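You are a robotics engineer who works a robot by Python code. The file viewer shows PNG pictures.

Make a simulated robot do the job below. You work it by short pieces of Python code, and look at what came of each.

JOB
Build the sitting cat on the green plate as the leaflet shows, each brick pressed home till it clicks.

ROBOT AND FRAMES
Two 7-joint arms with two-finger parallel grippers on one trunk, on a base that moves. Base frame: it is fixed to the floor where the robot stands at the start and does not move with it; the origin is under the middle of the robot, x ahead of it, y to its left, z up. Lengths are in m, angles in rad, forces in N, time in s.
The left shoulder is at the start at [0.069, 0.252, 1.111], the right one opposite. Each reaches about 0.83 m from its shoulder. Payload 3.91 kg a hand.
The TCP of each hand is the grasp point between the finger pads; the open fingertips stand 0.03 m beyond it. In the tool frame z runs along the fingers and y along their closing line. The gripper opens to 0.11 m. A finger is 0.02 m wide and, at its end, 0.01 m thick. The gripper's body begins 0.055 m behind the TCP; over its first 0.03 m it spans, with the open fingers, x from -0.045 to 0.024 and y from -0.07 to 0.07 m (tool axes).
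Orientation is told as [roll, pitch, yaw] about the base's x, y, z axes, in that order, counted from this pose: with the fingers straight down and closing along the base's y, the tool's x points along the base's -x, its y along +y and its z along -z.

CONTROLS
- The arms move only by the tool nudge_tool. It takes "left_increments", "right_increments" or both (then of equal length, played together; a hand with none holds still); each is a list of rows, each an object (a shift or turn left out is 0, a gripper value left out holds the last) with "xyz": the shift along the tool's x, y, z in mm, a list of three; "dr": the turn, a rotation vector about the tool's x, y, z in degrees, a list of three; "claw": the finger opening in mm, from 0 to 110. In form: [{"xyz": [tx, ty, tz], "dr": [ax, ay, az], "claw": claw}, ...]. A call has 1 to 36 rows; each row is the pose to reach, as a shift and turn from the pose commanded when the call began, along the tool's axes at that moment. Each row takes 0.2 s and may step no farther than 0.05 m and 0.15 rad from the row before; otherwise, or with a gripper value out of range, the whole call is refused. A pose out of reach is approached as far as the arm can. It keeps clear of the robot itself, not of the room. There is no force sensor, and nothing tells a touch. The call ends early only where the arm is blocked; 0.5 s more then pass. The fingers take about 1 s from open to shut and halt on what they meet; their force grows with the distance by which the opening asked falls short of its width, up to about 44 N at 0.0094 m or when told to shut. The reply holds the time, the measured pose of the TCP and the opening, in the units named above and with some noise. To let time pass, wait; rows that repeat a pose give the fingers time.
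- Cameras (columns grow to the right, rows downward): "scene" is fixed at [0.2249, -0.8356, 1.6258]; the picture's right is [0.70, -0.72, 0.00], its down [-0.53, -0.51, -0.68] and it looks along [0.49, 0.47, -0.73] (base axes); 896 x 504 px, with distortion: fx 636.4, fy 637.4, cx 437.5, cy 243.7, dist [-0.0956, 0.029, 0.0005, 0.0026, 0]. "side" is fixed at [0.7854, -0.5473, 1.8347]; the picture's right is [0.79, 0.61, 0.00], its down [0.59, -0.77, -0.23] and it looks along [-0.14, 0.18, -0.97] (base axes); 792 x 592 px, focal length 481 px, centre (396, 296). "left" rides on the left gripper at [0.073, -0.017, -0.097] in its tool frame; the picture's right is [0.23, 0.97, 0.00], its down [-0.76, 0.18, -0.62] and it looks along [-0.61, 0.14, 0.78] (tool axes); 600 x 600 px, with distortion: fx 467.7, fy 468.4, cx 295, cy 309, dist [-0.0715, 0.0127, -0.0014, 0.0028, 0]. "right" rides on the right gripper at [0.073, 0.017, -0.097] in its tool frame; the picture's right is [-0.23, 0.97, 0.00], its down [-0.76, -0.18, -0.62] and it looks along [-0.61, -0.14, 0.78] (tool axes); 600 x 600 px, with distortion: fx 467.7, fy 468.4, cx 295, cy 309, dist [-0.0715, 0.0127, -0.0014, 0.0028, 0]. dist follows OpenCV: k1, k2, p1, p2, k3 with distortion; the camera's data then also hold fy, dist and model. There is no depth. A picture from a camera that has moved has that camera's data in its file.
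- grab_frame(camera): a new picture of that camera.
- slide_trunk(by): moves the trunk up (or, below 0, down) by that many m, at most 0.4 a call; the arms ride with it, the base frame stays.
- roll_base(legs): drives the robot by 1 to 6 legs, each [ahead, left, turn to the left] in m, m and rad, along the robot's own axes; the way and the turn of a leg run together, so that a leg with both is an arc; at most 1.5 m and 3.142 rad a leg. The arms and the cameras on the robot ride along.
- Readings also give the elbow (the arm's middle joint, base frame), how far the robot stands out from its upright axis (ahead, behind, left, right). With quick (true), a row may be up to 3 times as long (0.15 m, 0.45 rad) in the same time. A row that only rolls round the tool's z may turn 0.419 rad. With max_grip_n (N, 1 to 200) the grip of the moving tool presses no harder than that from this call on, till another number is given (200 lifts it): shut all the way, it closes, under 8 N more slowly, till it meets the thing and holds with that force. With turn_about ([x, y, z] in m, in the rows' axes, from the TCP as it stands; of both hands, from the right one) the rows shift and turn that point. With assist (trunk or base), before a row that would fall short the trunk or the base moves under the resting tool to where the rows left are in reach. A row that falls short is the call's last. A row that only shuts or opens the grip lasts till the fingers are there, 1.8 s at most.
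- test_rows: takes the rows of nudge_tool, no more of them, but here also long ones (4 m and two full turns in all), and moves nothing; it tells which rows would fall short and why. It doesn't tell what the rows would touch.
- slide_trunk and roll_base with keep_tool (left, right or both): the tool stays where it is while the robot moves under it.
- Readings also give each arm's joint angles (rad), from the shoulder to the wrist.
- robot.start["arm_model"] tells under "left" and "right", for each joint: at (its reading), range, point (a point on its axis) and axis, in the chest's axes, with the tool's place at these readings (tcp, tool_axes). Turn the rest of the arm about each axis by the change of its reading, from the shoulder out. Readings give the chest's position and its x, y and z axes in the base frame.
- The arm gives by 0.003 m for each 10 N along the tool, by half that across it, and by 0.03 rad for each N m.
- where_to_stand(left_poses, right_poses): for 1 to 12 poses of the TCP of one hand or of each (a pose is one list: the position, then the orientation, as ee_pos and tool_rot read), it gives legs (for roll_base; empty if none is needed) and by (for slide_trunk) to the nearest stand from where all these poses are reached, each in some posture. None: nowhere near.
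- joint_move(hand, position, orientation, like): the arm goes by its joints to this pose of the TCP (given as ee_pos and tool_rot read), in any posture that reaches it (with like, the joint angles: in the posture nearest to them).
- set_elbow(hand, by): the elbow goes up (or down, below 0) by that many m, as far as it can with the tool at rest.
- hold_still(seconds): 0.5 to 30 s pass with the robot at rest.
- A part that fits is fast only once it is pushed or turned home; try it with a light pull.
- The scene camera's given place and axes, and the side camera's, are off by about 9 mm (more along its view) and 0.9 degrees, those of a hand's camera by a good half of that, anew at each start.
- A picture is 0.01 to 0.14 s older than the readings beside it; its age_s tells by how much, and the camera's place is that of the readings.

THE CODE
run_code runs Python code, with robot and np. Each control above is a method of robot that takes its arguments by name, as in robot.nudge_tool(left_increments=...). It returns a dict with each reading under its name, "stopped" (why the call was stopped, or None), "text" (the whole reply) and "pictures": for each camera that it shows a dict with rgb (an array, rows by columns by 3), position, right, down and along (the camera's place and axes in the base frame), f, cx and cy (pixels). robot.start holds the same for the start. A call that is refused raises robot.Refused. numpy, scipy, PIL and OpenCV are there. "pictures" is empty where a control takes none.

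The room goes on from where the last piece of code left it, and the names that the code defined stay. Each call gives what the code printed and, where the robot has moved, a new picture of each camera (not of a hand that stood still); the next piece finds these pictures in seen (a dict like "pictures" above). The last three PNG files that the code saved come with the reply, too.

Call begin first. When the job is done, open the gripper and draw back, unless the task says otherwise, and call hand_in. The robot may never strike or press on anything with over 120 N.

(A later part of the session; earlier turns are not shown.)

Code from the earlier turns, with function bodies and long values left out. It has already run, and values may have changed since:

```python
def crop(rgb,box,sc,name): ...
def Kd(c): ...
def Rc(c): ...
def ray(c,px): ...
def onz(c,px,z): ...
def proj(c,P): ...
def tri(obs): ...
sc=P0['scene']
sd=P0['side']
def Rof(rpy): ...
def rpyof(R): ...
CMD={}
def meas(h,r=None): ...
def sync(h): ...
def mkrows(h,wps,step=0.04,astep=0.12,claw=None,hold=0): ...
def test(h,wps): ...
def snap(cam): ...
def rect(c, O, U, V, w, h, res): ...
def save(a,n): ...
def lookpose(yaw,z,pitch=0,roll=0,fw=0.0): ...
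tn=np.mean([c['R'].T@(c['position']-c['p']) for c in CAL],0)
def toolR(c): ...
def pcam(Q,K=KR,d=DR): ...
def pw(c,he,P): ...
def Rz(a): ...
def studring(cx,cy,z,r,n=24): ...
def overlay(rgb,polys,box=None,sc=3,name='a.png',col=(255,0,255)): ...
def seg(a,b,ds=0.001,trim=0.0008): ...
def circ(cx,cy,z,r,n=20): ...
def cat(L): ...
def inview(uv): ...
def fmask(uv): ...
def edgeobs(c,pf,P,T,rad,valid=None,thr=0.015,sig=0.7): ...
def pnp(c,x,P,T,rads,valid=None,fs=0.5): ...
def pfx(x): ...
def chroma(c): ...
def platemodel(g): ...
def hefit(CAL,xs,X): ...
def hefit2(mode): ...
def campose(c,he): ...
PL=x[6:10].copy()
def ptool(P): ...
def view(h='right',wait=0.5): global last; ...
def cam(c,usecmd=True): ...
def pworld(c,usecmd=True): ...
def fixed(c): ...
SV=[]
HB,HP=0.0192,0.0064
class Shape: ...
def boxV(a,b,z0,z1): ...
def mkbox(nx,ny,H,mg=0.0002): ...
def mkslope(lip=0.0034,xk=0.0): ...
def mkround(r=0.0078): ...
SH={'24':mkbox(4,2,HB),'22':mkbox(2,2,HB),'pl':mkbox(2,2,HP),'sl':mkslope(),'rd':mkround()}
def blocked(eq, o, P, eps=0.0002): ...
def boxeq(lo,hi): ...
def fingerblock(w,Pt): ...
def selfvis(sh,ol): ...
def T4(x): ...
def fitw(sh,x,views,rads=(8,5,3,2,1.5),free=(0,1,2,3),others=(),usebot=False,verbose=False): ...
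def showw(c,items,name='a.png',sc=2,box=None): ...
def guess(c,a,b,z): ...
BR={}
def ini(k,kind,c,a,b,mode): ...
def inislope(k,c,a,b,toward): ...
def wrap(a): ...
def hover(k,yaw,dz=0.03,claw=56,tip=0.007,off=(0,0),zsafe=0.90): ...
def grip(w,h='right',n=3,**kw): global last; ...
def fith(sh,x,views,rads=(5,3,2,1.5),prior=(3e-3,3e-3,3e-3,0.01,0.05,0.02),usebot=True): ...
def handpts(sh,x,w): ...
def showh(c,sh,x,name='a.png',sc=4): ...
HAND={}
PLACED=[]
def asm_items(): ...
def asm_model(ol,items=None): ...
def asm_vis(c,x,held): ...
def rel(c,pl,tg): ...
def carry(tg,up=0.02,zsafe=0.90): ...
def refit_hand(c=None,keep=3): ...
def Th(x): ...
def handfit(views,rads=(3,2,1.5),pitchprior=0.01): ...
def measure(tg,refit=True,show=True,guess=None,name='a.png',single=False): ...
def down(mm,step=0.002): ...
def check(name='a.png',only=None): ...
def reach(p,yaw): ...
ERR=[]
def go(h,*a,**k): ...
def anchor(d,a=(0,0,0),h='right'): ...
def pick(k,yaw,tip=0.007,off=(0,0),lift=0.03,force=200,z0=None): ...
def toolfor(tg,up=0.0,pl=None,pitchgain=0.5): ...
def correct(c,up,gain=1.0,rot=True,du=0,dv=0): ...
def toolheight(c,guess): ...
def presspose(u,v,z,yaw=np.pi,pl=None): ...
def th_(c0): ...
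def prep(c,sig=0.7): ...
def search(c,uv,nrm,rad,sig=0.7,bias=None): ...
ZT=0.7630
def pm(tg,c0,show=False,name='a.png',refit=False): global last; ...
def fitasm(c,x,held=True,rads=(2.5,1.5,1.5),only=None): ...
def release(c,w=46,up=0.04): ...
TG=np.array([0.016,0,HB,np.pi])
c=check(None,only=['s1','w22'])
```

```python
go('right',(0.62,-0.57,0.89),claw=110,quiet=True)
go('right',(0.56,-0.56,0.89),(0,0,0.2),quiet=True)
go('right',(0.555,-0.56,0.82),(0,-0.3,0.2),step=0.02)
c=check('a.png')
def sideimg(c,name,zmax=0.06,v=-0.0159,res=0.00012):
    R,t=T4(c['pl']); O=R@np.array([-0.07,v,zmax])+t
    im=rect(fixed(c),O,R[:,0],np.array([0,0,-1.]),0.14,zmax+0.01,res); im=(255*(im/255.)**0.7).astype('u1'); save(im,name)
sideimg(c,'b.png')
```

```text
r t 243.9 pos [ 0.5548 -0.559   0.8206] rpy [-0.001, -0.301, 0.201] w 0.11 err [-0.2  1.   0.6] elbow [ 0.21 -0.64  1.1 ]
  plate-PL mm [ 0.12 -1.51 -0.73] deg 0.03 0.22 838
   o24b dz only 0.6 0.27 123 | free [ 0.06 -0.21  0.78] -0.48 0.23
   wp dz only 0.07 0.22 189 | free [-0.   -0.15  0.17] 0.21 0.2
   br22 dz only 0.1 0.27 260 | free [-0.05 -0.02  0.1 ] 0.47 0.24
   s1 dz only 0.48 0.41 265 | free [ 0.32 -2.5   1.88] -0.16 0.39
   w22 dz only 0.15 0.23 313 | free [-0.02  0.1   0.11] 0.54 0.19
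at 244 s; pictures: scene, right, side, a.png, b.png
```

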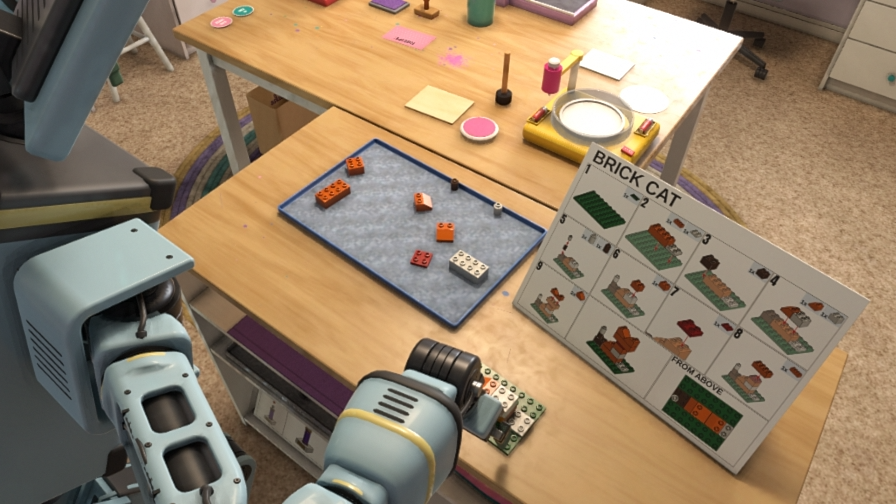

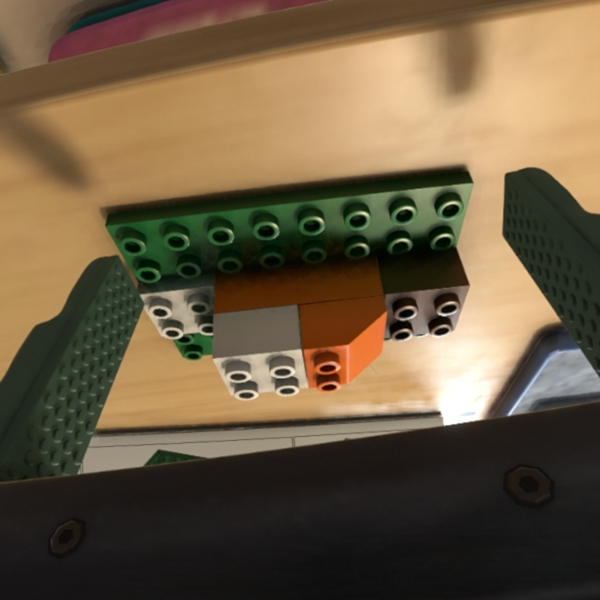

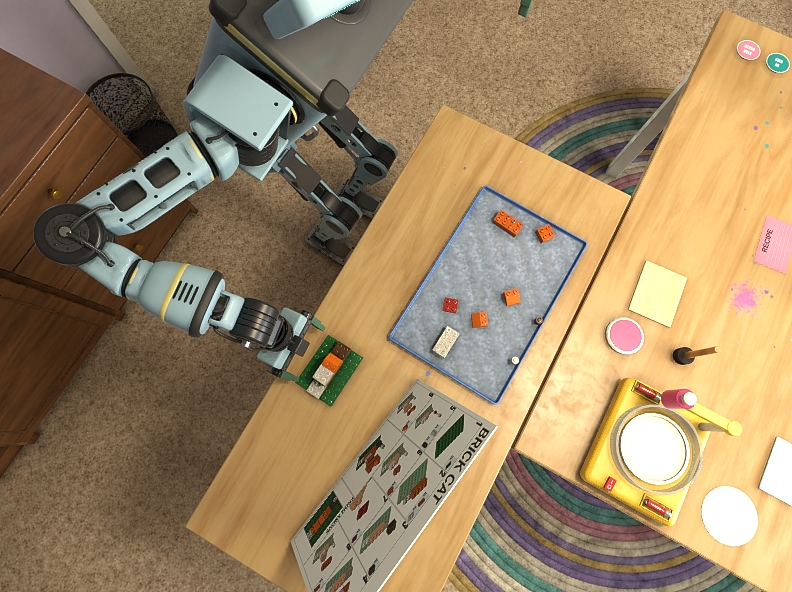

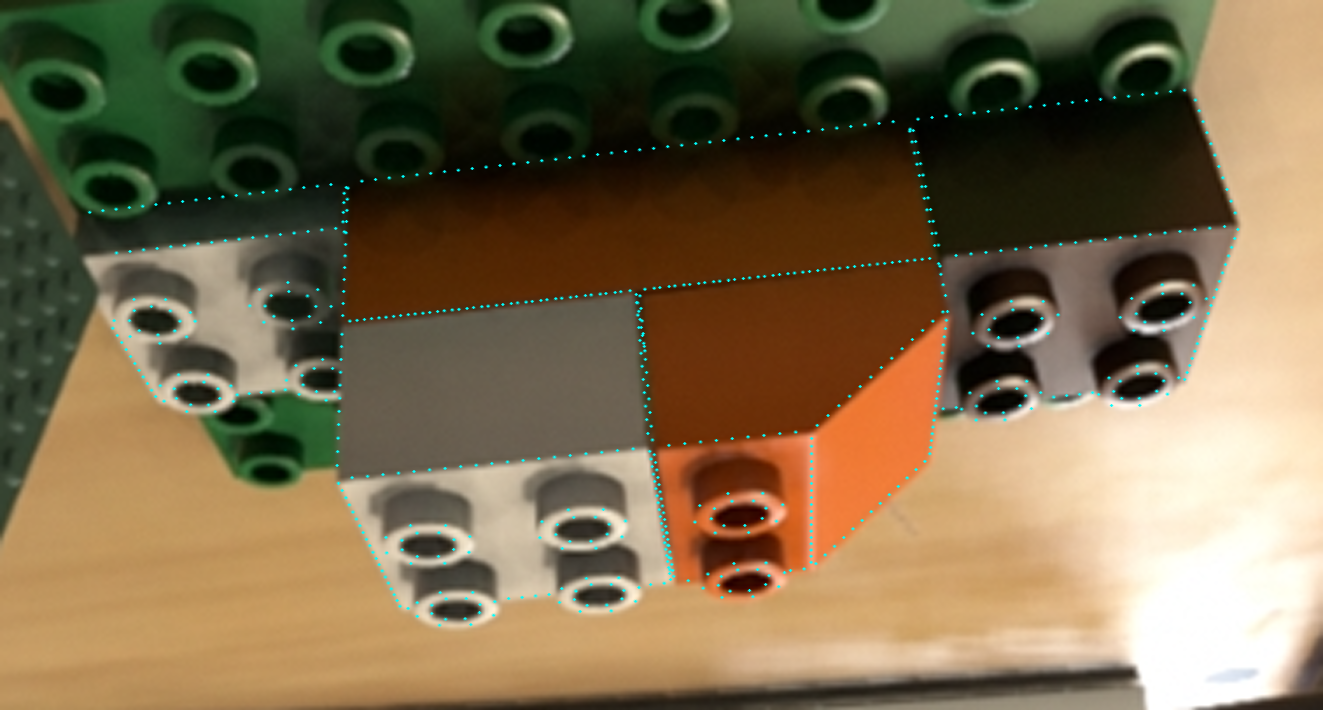

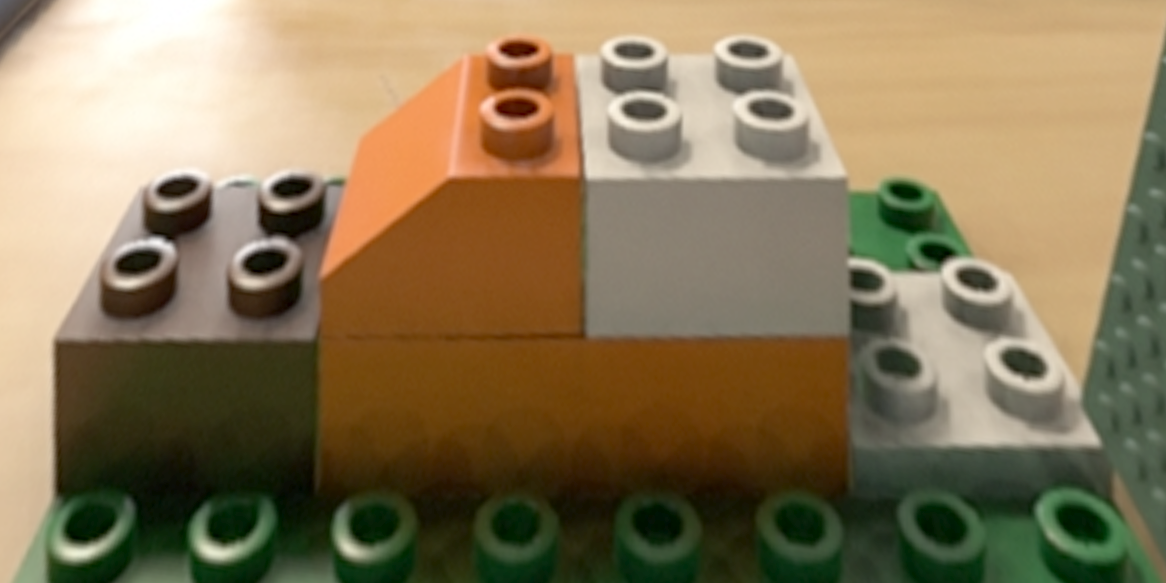

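```python
go('right',(0.56,-0.56,0.89),(0,0,0.2),quiet=True)
p,R=presspose(-0.011,0,2*HB+0.0045+0.006)
go('right',(p[0],p[1],0.89),R,claw=8,quiet=True); go('right',p,R,step=0.01)
c=view(); tip=toolheight(c,PL)
down((tip[2]-2*HB-0.0045)*1000); c=th_(c)
for d in (4,4,4):
    down(d); c=th_(c)
```

```text
r t 249.9 pos [ 0.6192 -0.5485  0.8458] rpy [-0.004, 0.002, 1.641] w 0.0077 err [ 0.4 -1.1  1.2] elbow [ 0.33 -0.64  1.07]
  tip in plate frame mm [-11.44  -0.06  48.74] plate-PL [ 0.23 -0.46  0.16] 0.33 1475
r t 251.9 pos [ 0.6184 -0.5468  0.839 ] rpy [-0.004, 0.002, 1.641] w 0.0077 err [-0.4  0.6  0.2] elbow [ 0.32 -0.64  1.07]
  tip in plate frame mm [-12.04   0.78  43.37] plate-PL [-0.5  -1.14 -0.31] 0.35 1426
r t 253.3 pos [ 0.6193 -0.5478  0.8381] rpy [-0.008, 0.002, 1.642] w 0.0077 err [ 0.5 -0.4  3.3] elbow [ 0.32 -0.64  1.07]
  tip in plate frame mm [-11.78   0.7   42.68] plate-PL [-0.41 -0.92 -3.62] 0.35 1421
r t 254.7 pos [ 0.6193 -0.5477  0.838 ] rpy [-0.008, 0.002, 1.641] w 0.0077 err [ 0.5 -0.3  7.2] elbow [ 0.32 -0.64  1.07]
  tip in plate frame mm [-11.72   0.73  42.58] plate-PL [-0.44 -0.84 -7.52] 0.33 1424
r t 256.1 pos [ 0.6192 -0.5477  0.838 ] rpy [-0.01, 0.002, 1.641] w 0.0077 err [ 0.4 -0.3 11.2] elbow [ 0.33 -0.64  1.07]
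  tip in plate frame mm [-11.71   0.77  42.54] plate-PL [ -0.4   -0.83 -11.48] 0.31 1437
at 257 s; pictures: scene, right, side
```

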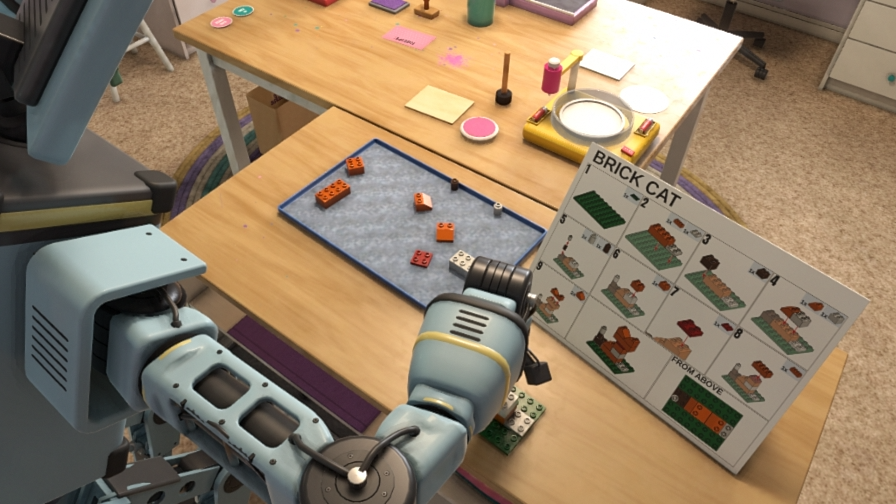

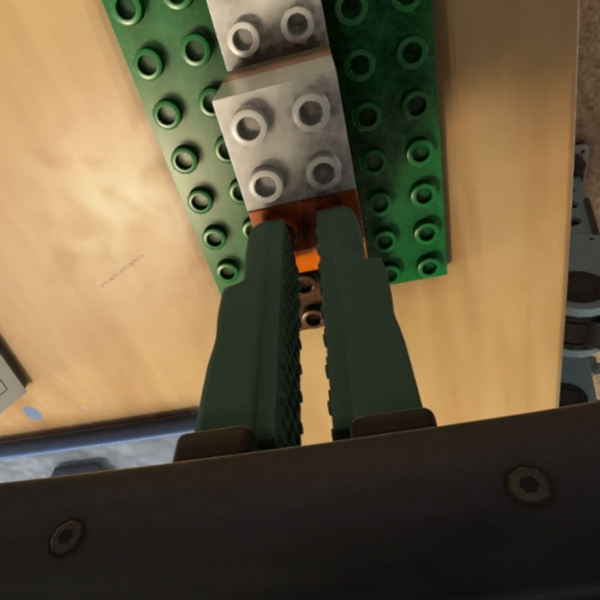

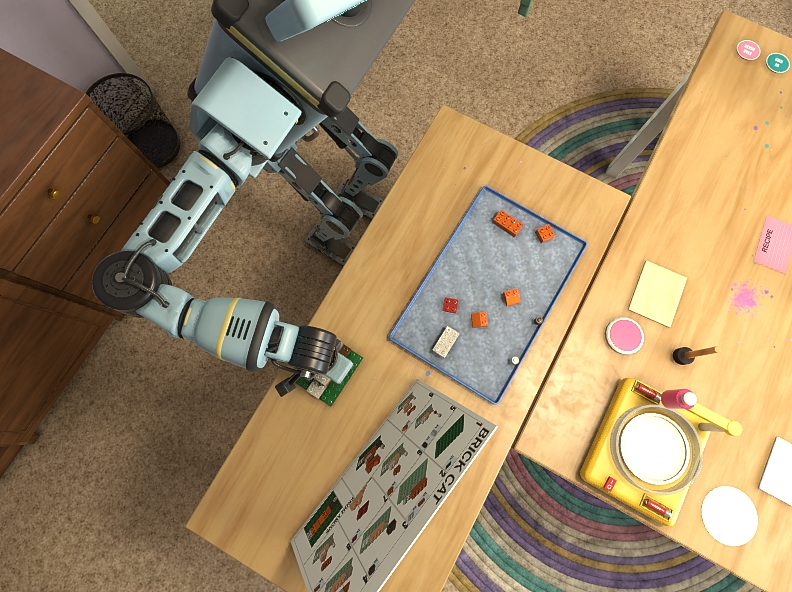

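```python
def sideview(name='b.png',zmax=0.06,z=0.82,x=0.555,pitch=-0.3,zs=0.89,chk='a.png'):
    cur=CMD['right'][0]
    if cur[2]<zs: go('right',(cur[0],cur[1],zs),step=0.015,quiet=True)
    go('right',(x,-0.56,max(zs,cur[2])),(0,0,0.2),claw=110,quiet=True)
    go('right',(x,-0.56,z),(0,pitch,0.2),step=0.02)
    c=check(chk); sideimg(c,name,zmax); return c
c=sideview(chk=None)
```

```text
r t 262.2 pos [ 0.555  -0.5603  0.8206] rpy [-0.001, -0.298, 0.198] w 0.1101 err [ 0.  -0.3  0.6] elbow [ 0.22 -0.64  1.11]
  plate-PL mm [ 0.02 -0.69 -1.33] deg -0.11 0.25 850
   o24b dz only 0.49 0.2 113 | free [ 0.02 -0.37  0.77] -0.04 0.2
   wp dz only 0.01 0.2 197 | free [ 0.05  0.02 -0.01] 0.31 0.19
   br22 dz only 0.09 0.27 260 | free [-0.03 -0.    0.08] 0.48 0.23
   s1 dz only 0.21 0.46 253 | free [ 0.27 -2.98  1.75] 0.31 0.45
   w22 dz only 0.14 0.22 313 | free [ 0.09  0.65 -0.19] 0.35 0.18
at 263 s; pictures: scene, right, side, b.png
```

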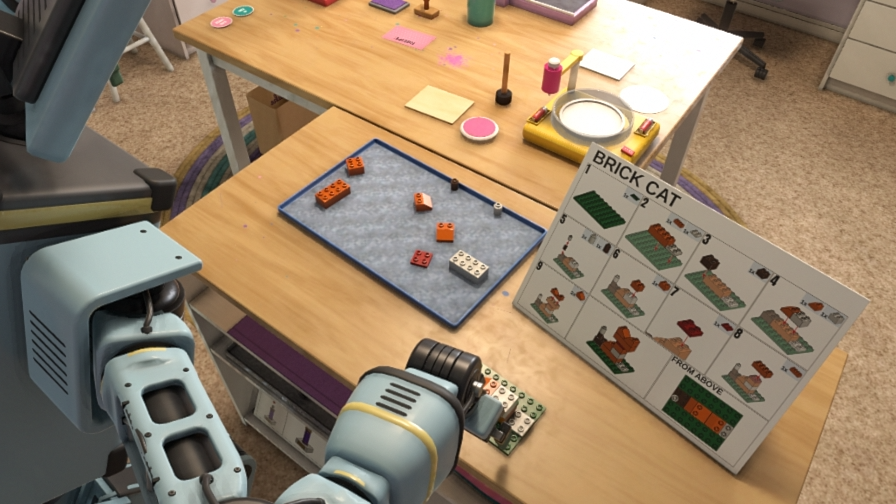

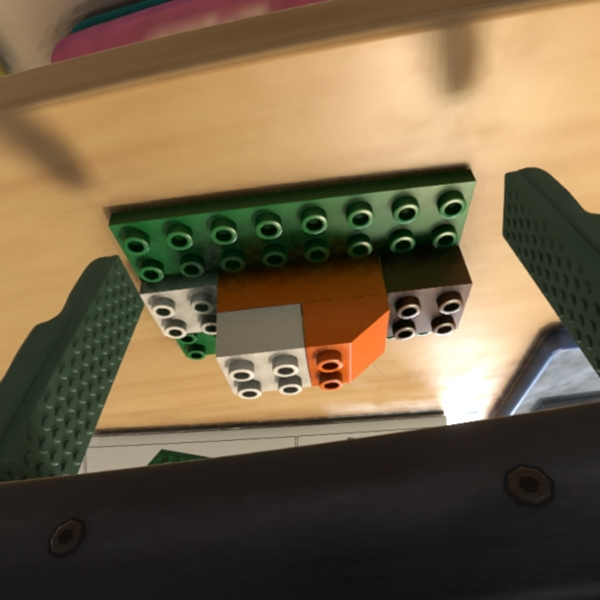

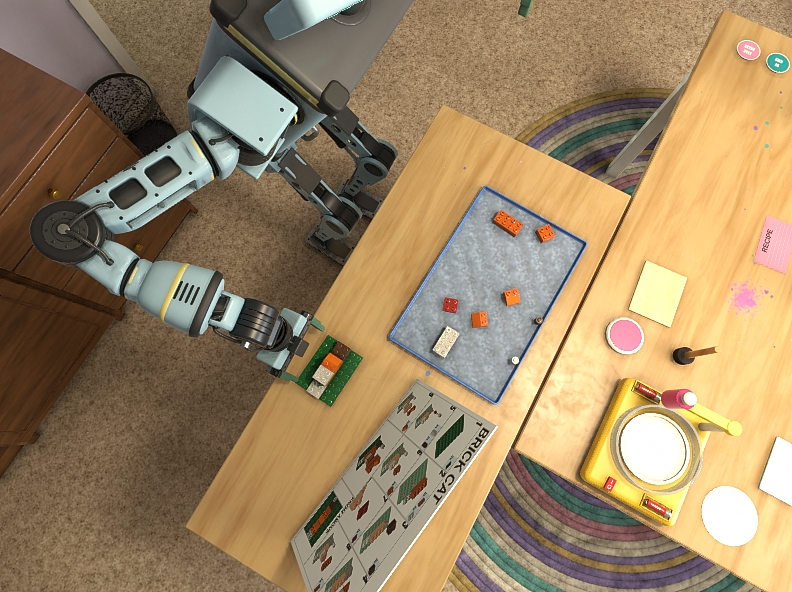

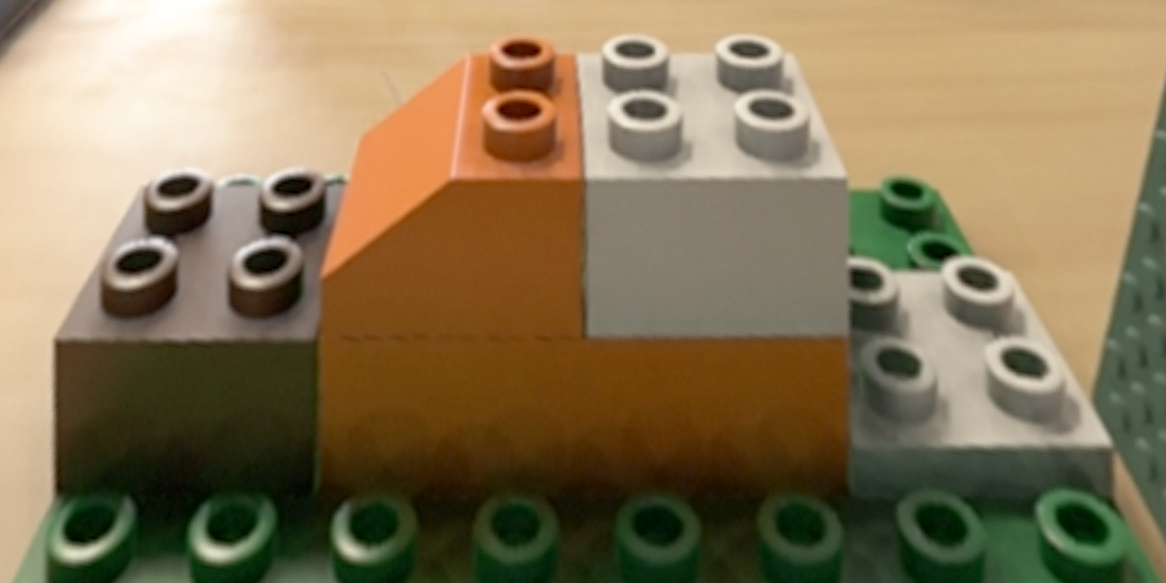

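```python
def toppress(u,v,ztop,force_mm=11,w=8,zs=0.89,yaw=np.pi):
    cur=CMD['right'][0]
    if cur[2]<zs-0.002: go('right',(cur[0],cur[1],zs),Rof((0,0,rpyof(CMD['right'][1])[2])),step=0.02,quiet=True)
    p,R=presspose(u,v,ztop+0.0045+0.005,yaw)
    go('right',(p[0],p[1],max(zs,p[2])),R,claw=w,quiet=True,hold=1); go('right',p,R,step=0.01,quiet=True)
    c=view(); tip=toolheight(c,PL); Rp,_=T4(c['pl'])
    go('right',CMD['right'][0]+Rp@np.array([0.7*(u-tip[0]),0.7*(v-tip[1]),ztop+0.0045-tip[2]]),step=0.002,quiet=True); c=th_(c)
    for d in (force_mm*0.6,force_mm*0.4):
        down(d); c=th_(c)
    go('right',CMD['right'][0]+[0,0,0.03],step=0.006,quiet=True)
    return c
c=toppress(-0.048,0,HB)
crop(snap('scene')['rgb'],(60,330,330,504),3,'a.png'); crop(snap('side')['rgb'],(270,100,440,290),4,'b.png')
```

```text
tip in plate frame mm [-49.     0.61  29.21] plate-PL [-0.3  -1.13 -0.51] 0.38 1132
  tip in plate frame mm [-47.77   0.49  23.89] plate-PL [-0.7  -0.65 -0.7 ] 0.38 1061
r t 272.0 pos [ 0.6162 -0.5122  0.8195] rpy [-0.005, 0.003, 1.642] w 0.0083 err [ 0.5 -1.   7.2] elbow [ 0.34 -0.64  1.07]
  tip in plate frame mm [-47.76   0.48  23.4 ] plate-PL [-0.71 -0.56 -6.81] 0.36 1074
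r t 273.4 pos [ 0.6151 -0.5118  0.8205] rpy [-0.007, 0.004, 1.641] w 0.0083 err [-0.6 -0.6 12.6] elbow [ 0.34 -0.64  1.07]
  tip in plate frame mm [-47.75   0.48  23.4 ] plate-PL [ -0.68  -0.57 -11.21] 0.37 1076
at 275 s; pictures: scene, right, side, a.png, b.png
```

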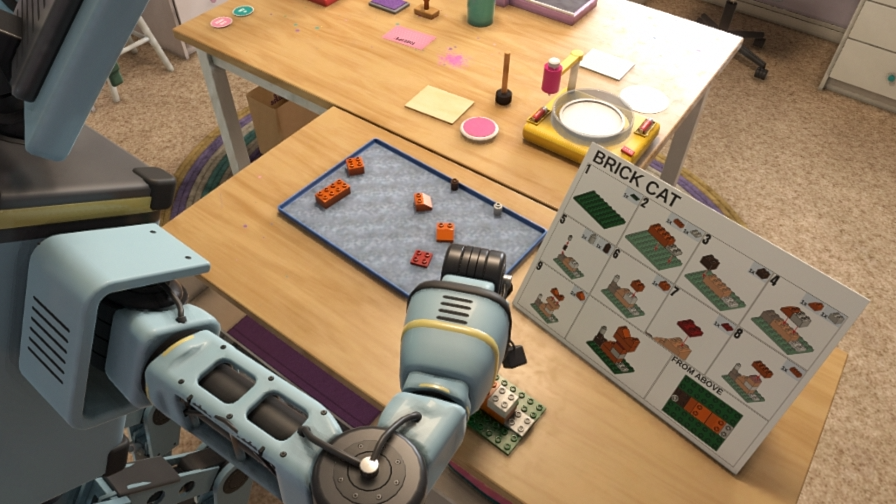

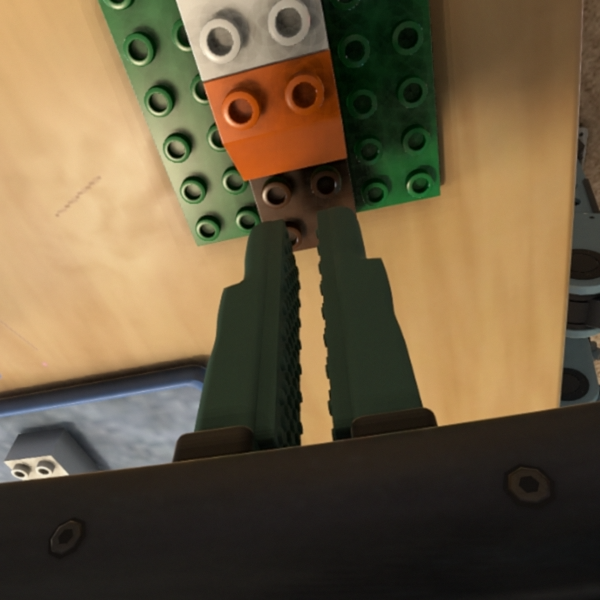

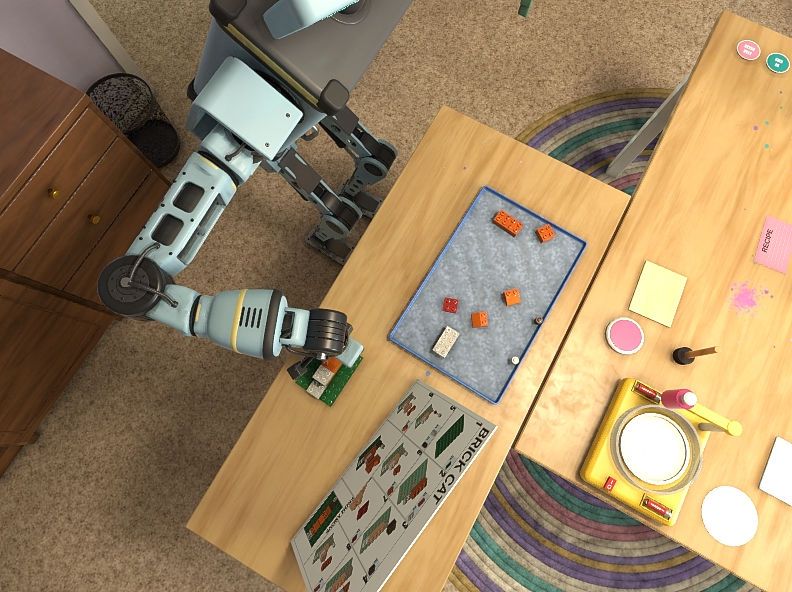

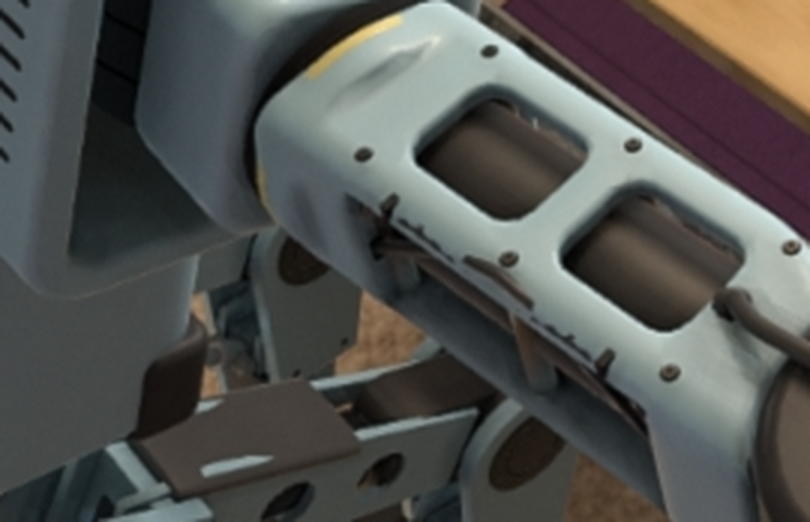

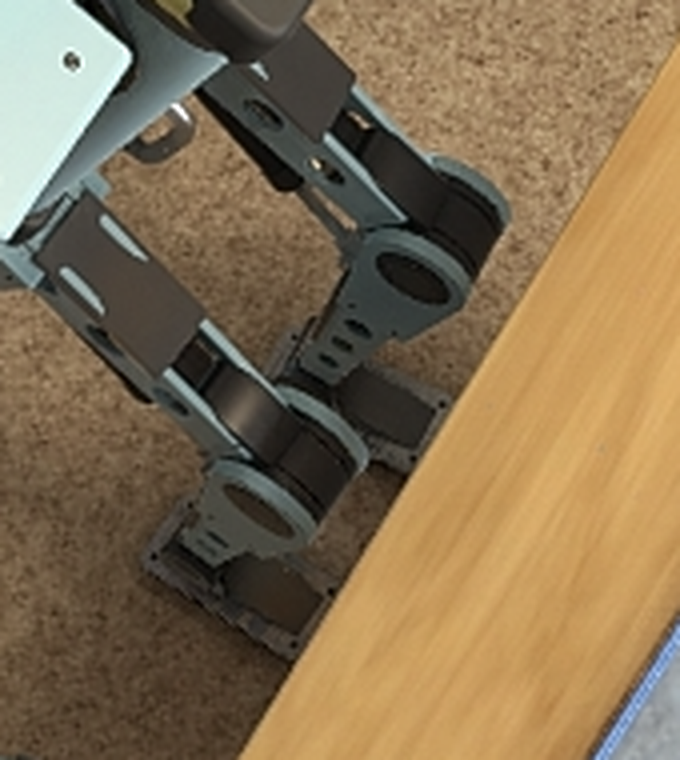

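```python
print(tri([(sc,(235.7,479.3)),(sd,(334.5,227.5))]),tri([(sc,(161,416)),(sd,(373,169.3))]))
PL[:2]+=[-0.0004,-0.0007]
for k in ('br1','w1'):
    x=BR[k][1]
    for pt in (0,-0.1,-0.2,-0.3):
        print(k,pt,test('right',[((0.75,-0.35,0.88),(0,0,0.1)),((x[0]-0.02,x[1],0.86),(0,pt,0.08)),((x[0]+0.03*np.sin(pt),x[1],0.80),(0,pt,0.08))])[:110])
```

```text
(array([ 0.3009, -0.2277,  0.4429]), [np.float64(2.9), np.float64(1.8)]) (array([0.2666, 0.006 , 0.4267]), [np.float64(3.2), np.float64(2.1)])
br1 0 right hand would fall short: row 3 (row 3: the arm is stretched; short by 0.031 m and 0.0 rad; the last pose i
br1 -0.1 every row is in reach
br1 -0.2 every row is in reach
br1 -0.3 every row is in reach
w1 0 right hand would fall short: row 3 (row 3: the arm is stretched; short by 0.019 m and 0.0 rad; the last pose i
w1 -0.1 every row is in reach
w1 -0.2 every row is in reach
w1 -0.3 every row is in reach
at 275 s; pictures: scene, side
```

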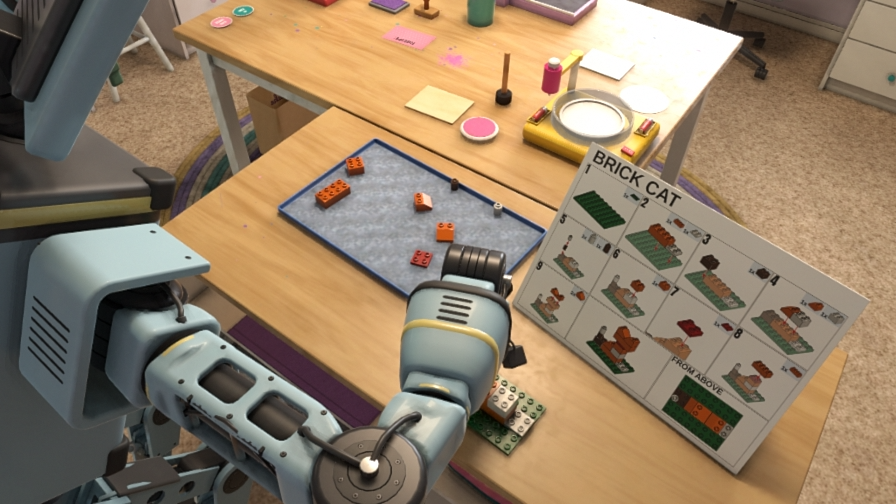

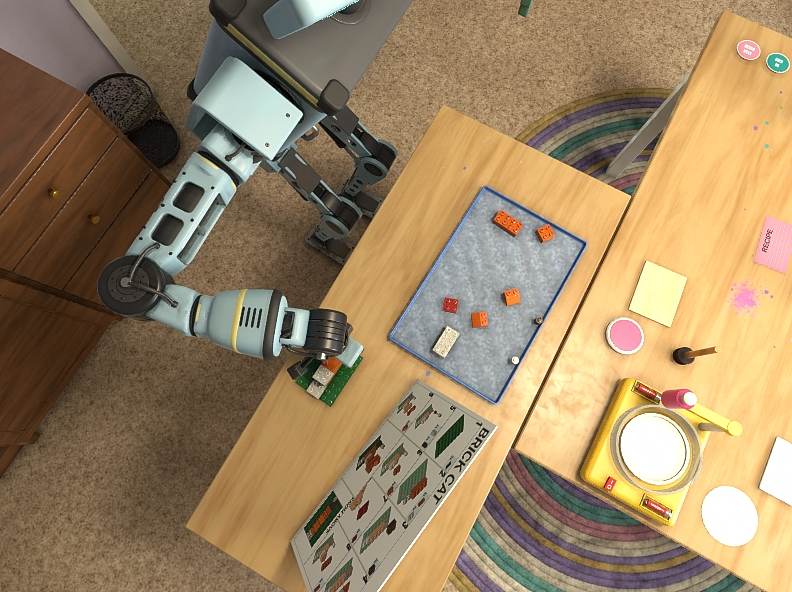

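```python
go('right',(0.60,-0.50,0.93),(0,0,0.6))
last=robot.roll_base(legs=[[0,0,0.22]]); print(last['text'])
sync('right'); sync('left')
for k in ('br1','w1'):
    x=BR[k][1]
    print(k,test('right',[((0.75,-0.35,0.88),(0,0,0.1)),((x[0],x[1],0.87),(0,0,0.08)),((x[0],x[1],0.795),(0,0,0.08))])[:210])
```

```text
r t 277.6 pos [ 0.5994 -0.5008  0.9317] rpy [-0.008, -0.002, 0.6] w 0.0083 err [-0.6 -0.8  1.7] elbow [ 0.33 -0.64  1.08]
time_s: 278.9
left_ee_pos: [0.4095, 0.3798, 1.0299]
left_tool_rot: [-0.001, 0.001, 0.357]
left_grip_width: 0.1101
left_joint angles: [2.18, 1.237, -1.059, 2.162, -1.227, 2.011, -2.136]
left_elbow: [0.1734, 0.5245, 1.0784]
right_ee_pos: [0.6804, -0.397, 0.9309]
right_tool_rot: [-0.005, 0.002, 0.821]
right_grip_width: 0.0083
right_joint angles: [1.682, 1.676, -0.946, 2.101, 1.691, -1.695, -0.017]
right_elbow: [0.4468, -0.5946, 1.0786]
trunk travel left (down, up): [-0.322, 0.192]
robot x, y, heading: [0.173, -0.0741, 0.357]
stands out: [0.432, 0.312, 0.632, 0.652]
chest position: [0.2288, -0.0501, 1.0699]
chest axes: [[0.7904, 0.296, -0.5363], [-0.3507, 0.9365, 0.0001], [0.5022, 0.1879, 0.8441]]
br1 every row is in reach
w1 every row is in reach
at 279 s; pictures: scene, right, left, side
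```

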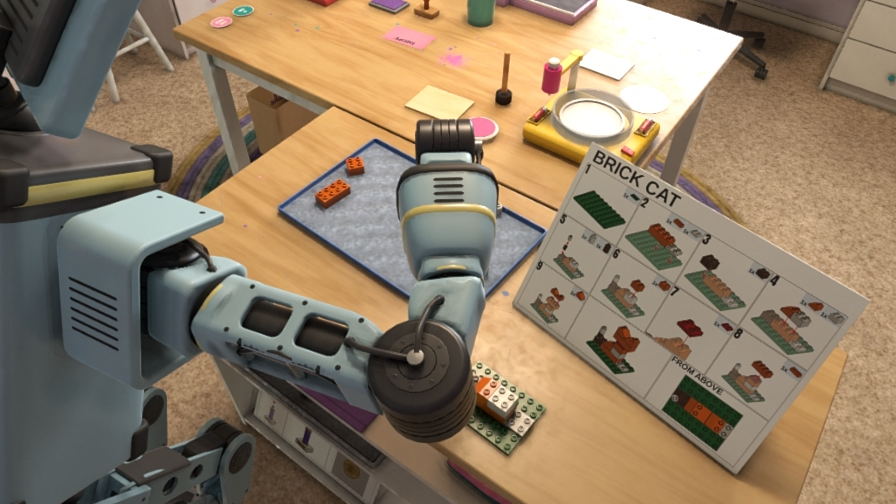

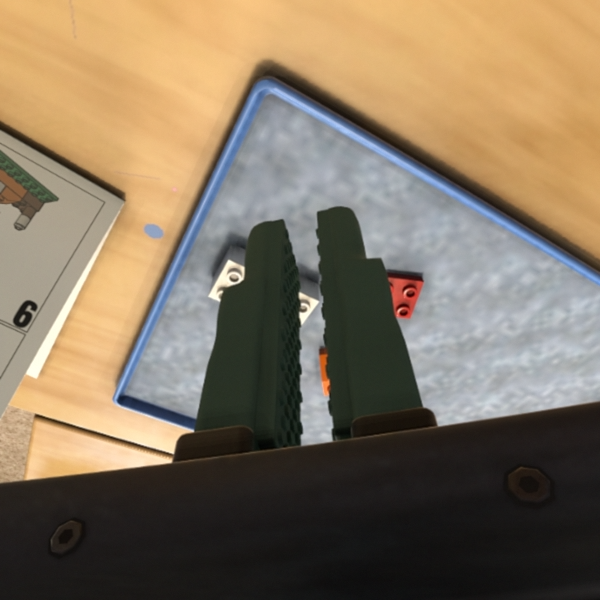

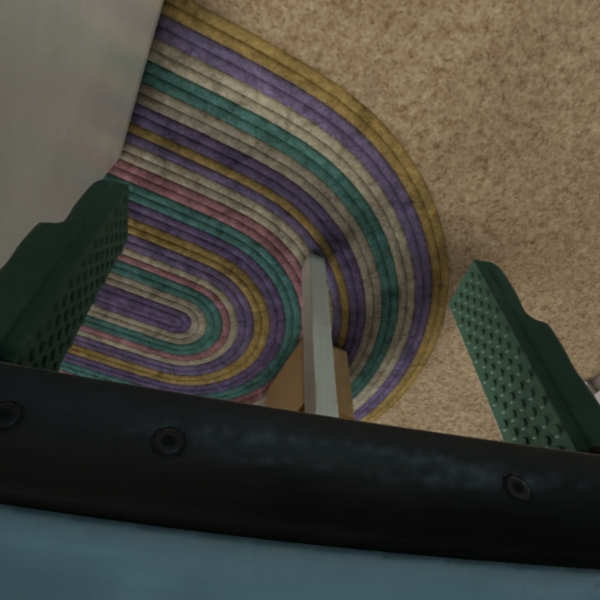

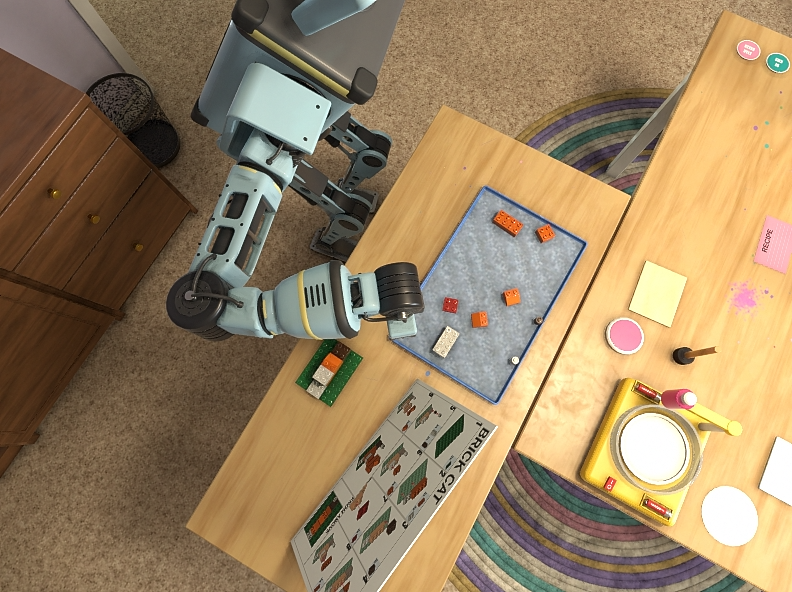

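```python
ERR.clear()
go('right',(0.72,-0.33,0.91),(0,0,0.5),claw=36)
go('right',(0.78,-0.27,0.90),(0,0,0.3))
go('right',(0.84,-0.22,0.89),(0,0,0.09))
go('right',(0.88,-0.20,0.88),(0,0,0.09))
E=np.array(ERR); print(E.round(2)); m=E.mean(0); anchor(m[:3],m[3:])
c=hover('br1',0.09,claw=36,dz=0.024,tip=0.007,zsafe=0.87)
print(last['right_joint angles'])
```

```text
r t 280.1 pos [ 0.7222 -0.3288  0.9108] rpy [-0.002, -0.004, 0.498] w 0.036 err [2.2 1.2 0.8] elbow [ 0.52 -0.56  1.04]
r t 281.1 pos [ 0.7824 -0.2693  0.9007] rpy [0.0, 0.002, 0.307] w 0.036 err [2.4 0.7 0.7] elbow [ 0.59 -0.49  1.01]
r t 281.9 pos [ 0.8423 -0.2199  0.8914] rpy [-0.002, -0.004, 0.091] w 0.036 err [2.3 0.1 1.4] elbow [ 0.63 -0.43  1.  ]
r t 282.6 pos [ 0.881  -0.1983  0.8811] rpy [0.0, 0.0, 0.093] w 0.036 err [1.  1.7 1.1] elbow [ 0.65 -0.38  1.  ]
[[ 2.2   1.2   0.8   0.01 -0.26 -0.11]
 [ 2.4   0.7   0.7  -0.03  0.11  0.4 ]
 [ 2.3   0.1   1.4  -0.09 -0.24  0.06]
 [ 1.    1.7   1.1   0.    0.    0.17]]
r t 284.1 pos [ 0.9267 -0.1894  0.824 ] rpy [-0.001, -0.004, 0.092] w 0.036 err [ 1.4 -1.5 -0. ] elbow [ 0.66 -0.34  0.99]
br1 fit [ 0.9244 -0.1895  0.763  -0.4824] 0.28 66 free z [ 0.921  -0.189   0.7691 -0.868 ] 0.36
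[1.857, 0.602, -1.094, 0.92, 1.194, -1.672, 0.51]
at 285 s; pictures: scene, right, side, a.png
```

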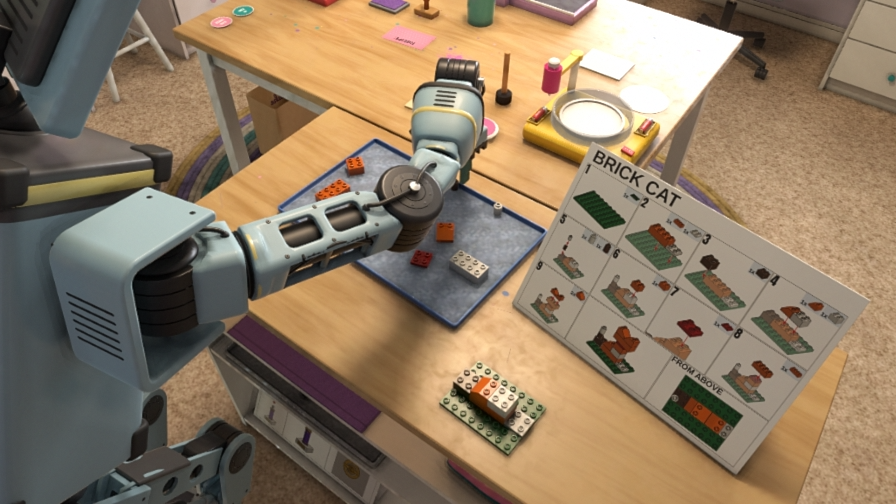

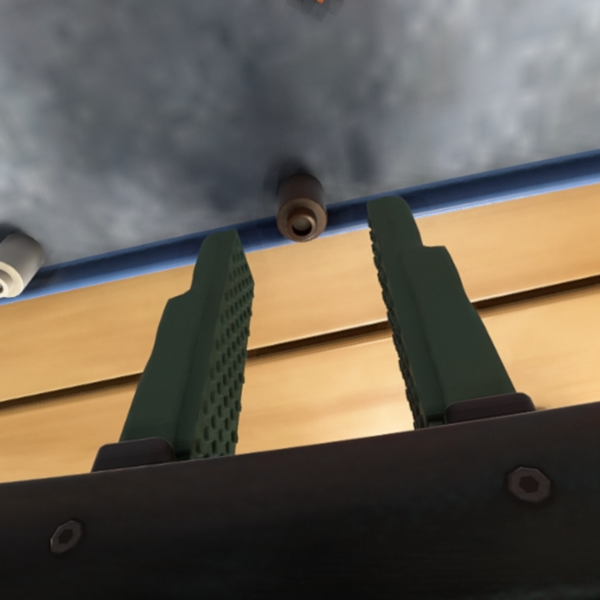

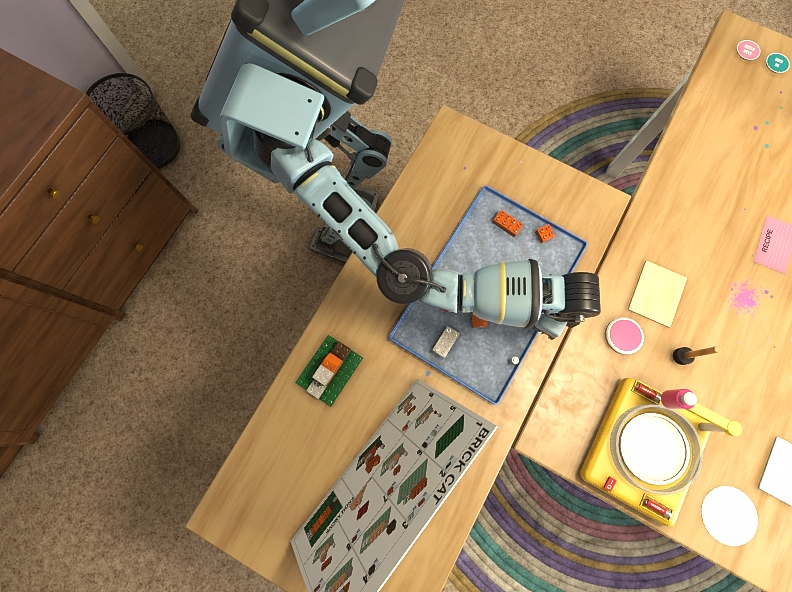

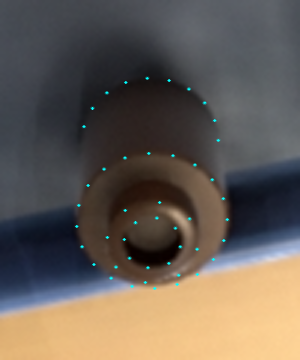

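```python
cb=c
print('rim bottom',onz(fixed(c),[(340,203),(260,220)],ZT),'rim top',onz(fixed(c),[(340,226),(260,243)],0.772))
for r_ in (0.0076,0.0078,0.0079,0.008):
    print(r_,fitw(mkround(r_),np.r_[BR['br1'][1][:3],0],[c],rads=(3,2,1.5),free=(0,1),usebot=True), fitw(mkround(r_),np.r_[BR['w1'][1][:2],ZT,0],[SV[0],c],rads=(5,3,2,1.5),free=(0,1),usebot=True))
crop(c['rgb'],(255,150,355,260),8,'a.png')
```

```text
rim bottom [[ 0.9295 -0.1763  0.763 ]
 [ 0.9321 -0.205   0.763 ]] rim top [[ 0.9335 -0.1773  0.772 ]
 [ 0.9363 -0.2053  0.772 ]]
0.0076 (array([ 0.9243, -0.1894,  0.763 ,  0.    ]), 0.3079812984470634, 85) (array([ 0.9329, -0.2952,  0.763 ,  0.    ]), 0.3078126767777093, 101)
0.0078 (array([ 0.9243, -0.1894,  0.763 ,  0.    ]), 0.4310677833061261, 85) (array([ 0.9332, -0.2951,  0.763 ,  0.    ]), 0.285479258890074, 103)
0.0079 (array([ 0.9244, -0.1895,  0.763 ,  0.    ]), 0.5774153856410342, 85) (array([ 0.9333, -0.2952,  0.763 ,  0.    ]), 0.31094779281940743, 102)
0.008 (array([ 0.9245, -0.1896,  0.763 ,  0.    ]), 0.5500165153228084, 76) (array([ 0.9333, -0.2951,  0.763 ,  0.    ]), 0.3159446068130453, 99)
at 285 s; pictures: a.png
```

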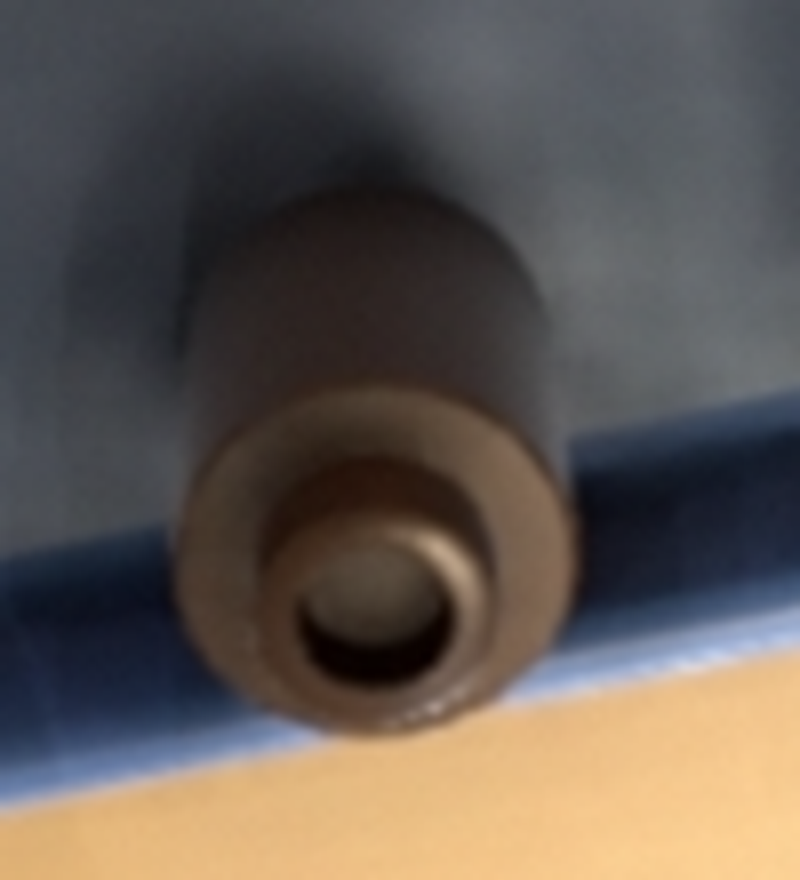

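```python
SH['rd']=mkround(0.0077)
BR['br1'][1]=np.array([0.9243,-0.1894,ZT,0])
def pickround(k,yaw,tip=0.008,off=(0.0045,0),lift=0.03):
    kind,x=BR[k]; R=Rof((0,0,yaw)); p=np.array([x[0],x[1],ZT+0.03+tip])+R@np.r_[off,0]
    go('right',p+[0,0,0.008],R,step=0.008,hold=1); c=view()
    y=fitw(SH['rd'],x,[c],rads=(5,3,2,1.5),free=(0,1),usebot=True); print(y); x=y[0]
    p=np.array([x[0],x[1],ZT+0.03+tip])+R@np.r_[off,0]
    go('right',p,R,step=0.004,hold=1); c0=view()
    print('tool z by readings',c0['p'][2]-p[2],(c0['position']-toolR(c0)@tn)[2]-p[2])
    return c0
c0=pickround('br1',0.09)
```

```text
r t 285.5 pos [ 0.9202 -0.1912  0.8096] rpy [-0.001, -0.004, 0.092] w 0.036 err [ 0.4 -1.4  0.6] elbow [ 0.65 -0.34  0.98]
(array([ 0.9239, -0.1891,  0.763 ,  0.    ]), 0.3916974778998073, 79)
r t 286.9 pos [ 0.9187 -0.191   0.7996] rpy [-0.001, -0.002, 0.092] w 0.036 err [-0.8 -1.5 -1.4] elbow [ 0.65 -0.35  0.98]
tool z by readings -0.0013000000000000789 -0.0007199924024861026
at 287 s; pictures: scene, right, side
```

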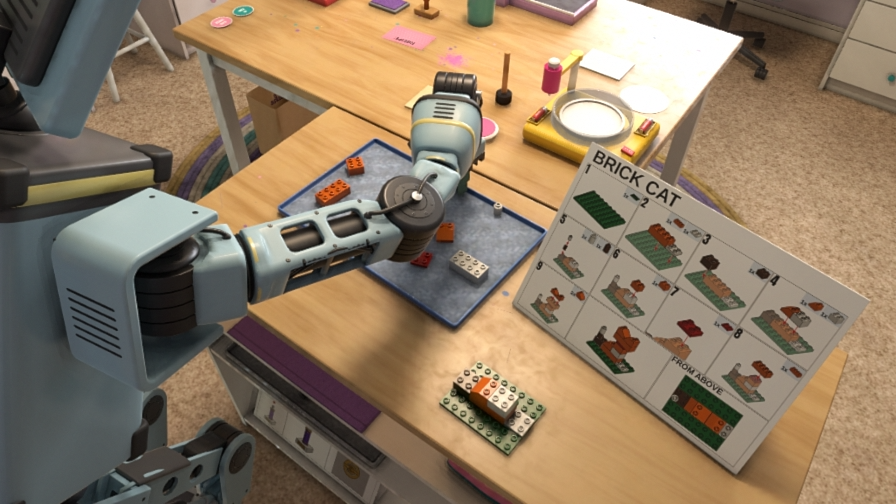

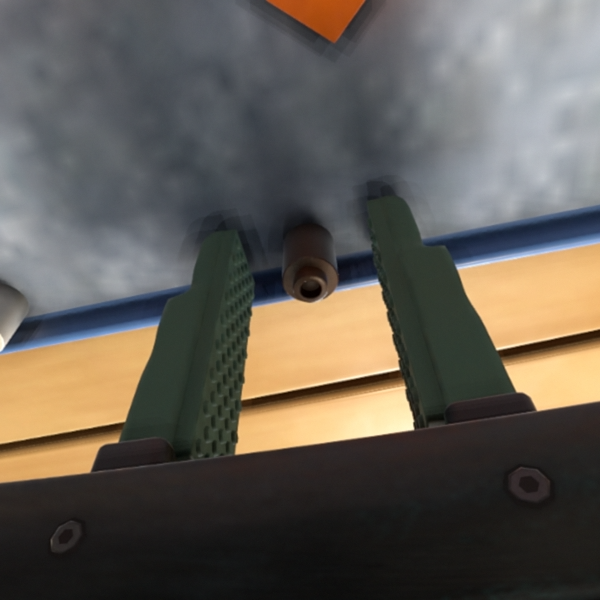

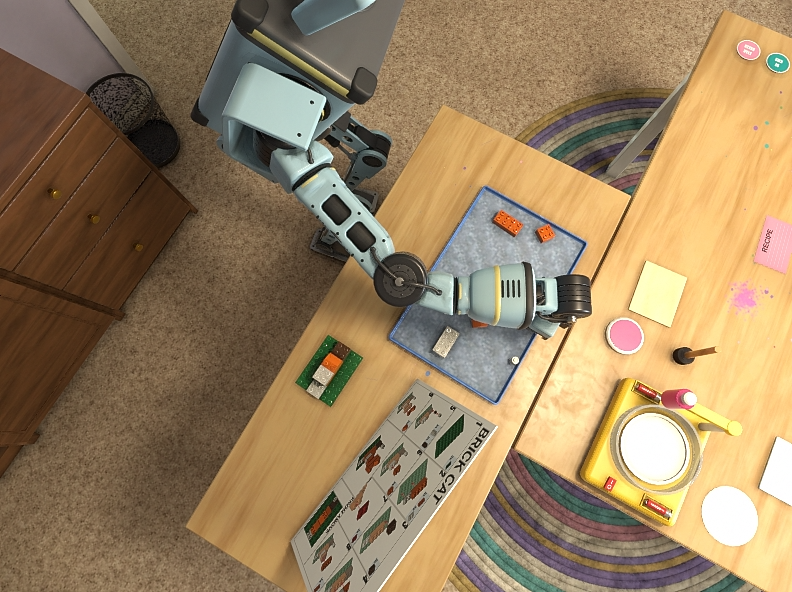

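```python
def fithround(views,z,x0=-0.0045,zsig=1e-5):
    best=None
    for dx in (-0.0012,0,0.0012):
        y,e,n=fith(SH['rd'],np.array([x0+dx,-0.00015,z,0,0,0]),views,rads=(3,2,1.5),prior=(5e-3,1e-3,zsig,1e-5,1e-5,1e-5))
        if best is None or n/(e+0.2)>best[2]/(best[1]+0.2): best=(y,e,n)
    return best
def closeround(k,z):
    grip(22); grip(12); grip(0)
    p,R=CMD['right']; go('right',p+R[:,0]*0.001+[0,0,0.006],R,step=0.003,quiet=True); go('right',p+R[:,0]*0.003+[0,0,0.035],R,step=0.01)
    c=view()
    for zz in (z-0.002,z-0.001,z,z+0.001,z+0.002):
        y,e,n=fithround([c],zz); print((y[:3]*1000).round(2),round(e,3),n)
    y,e,n=fithround([c],z); HAND.update(k=k,kind='rd',x=y,views=[c]); showh(c,SH['rd'],y,sc=7); return c
c=closeround('br1',0.0374)
```

```text
grip 0.022 None
grip 0.0146 None
grip 0.0144 None
r t 292.6 pos [ 0.916  -0.1898  0.8343] rpy [-0.001, -0.004, 0.092] w 0.0144 err [-0.5 -0.  -1.7] elbow [ 0.65 -0.35  0.99]
[-3.93 -0.03 35.4 ] 0.272 63
[-4.59 -0.16 36.4 ] 0.343 61
[-5.07 -0.27 37.4 ] 0.299 63
[-4.58 -0.05 38.4 ] 0.304 39
[-6.06 -0.53 39.4 ] 0.423 57
at 293 s; pictures: scene, right, side, a.png
```

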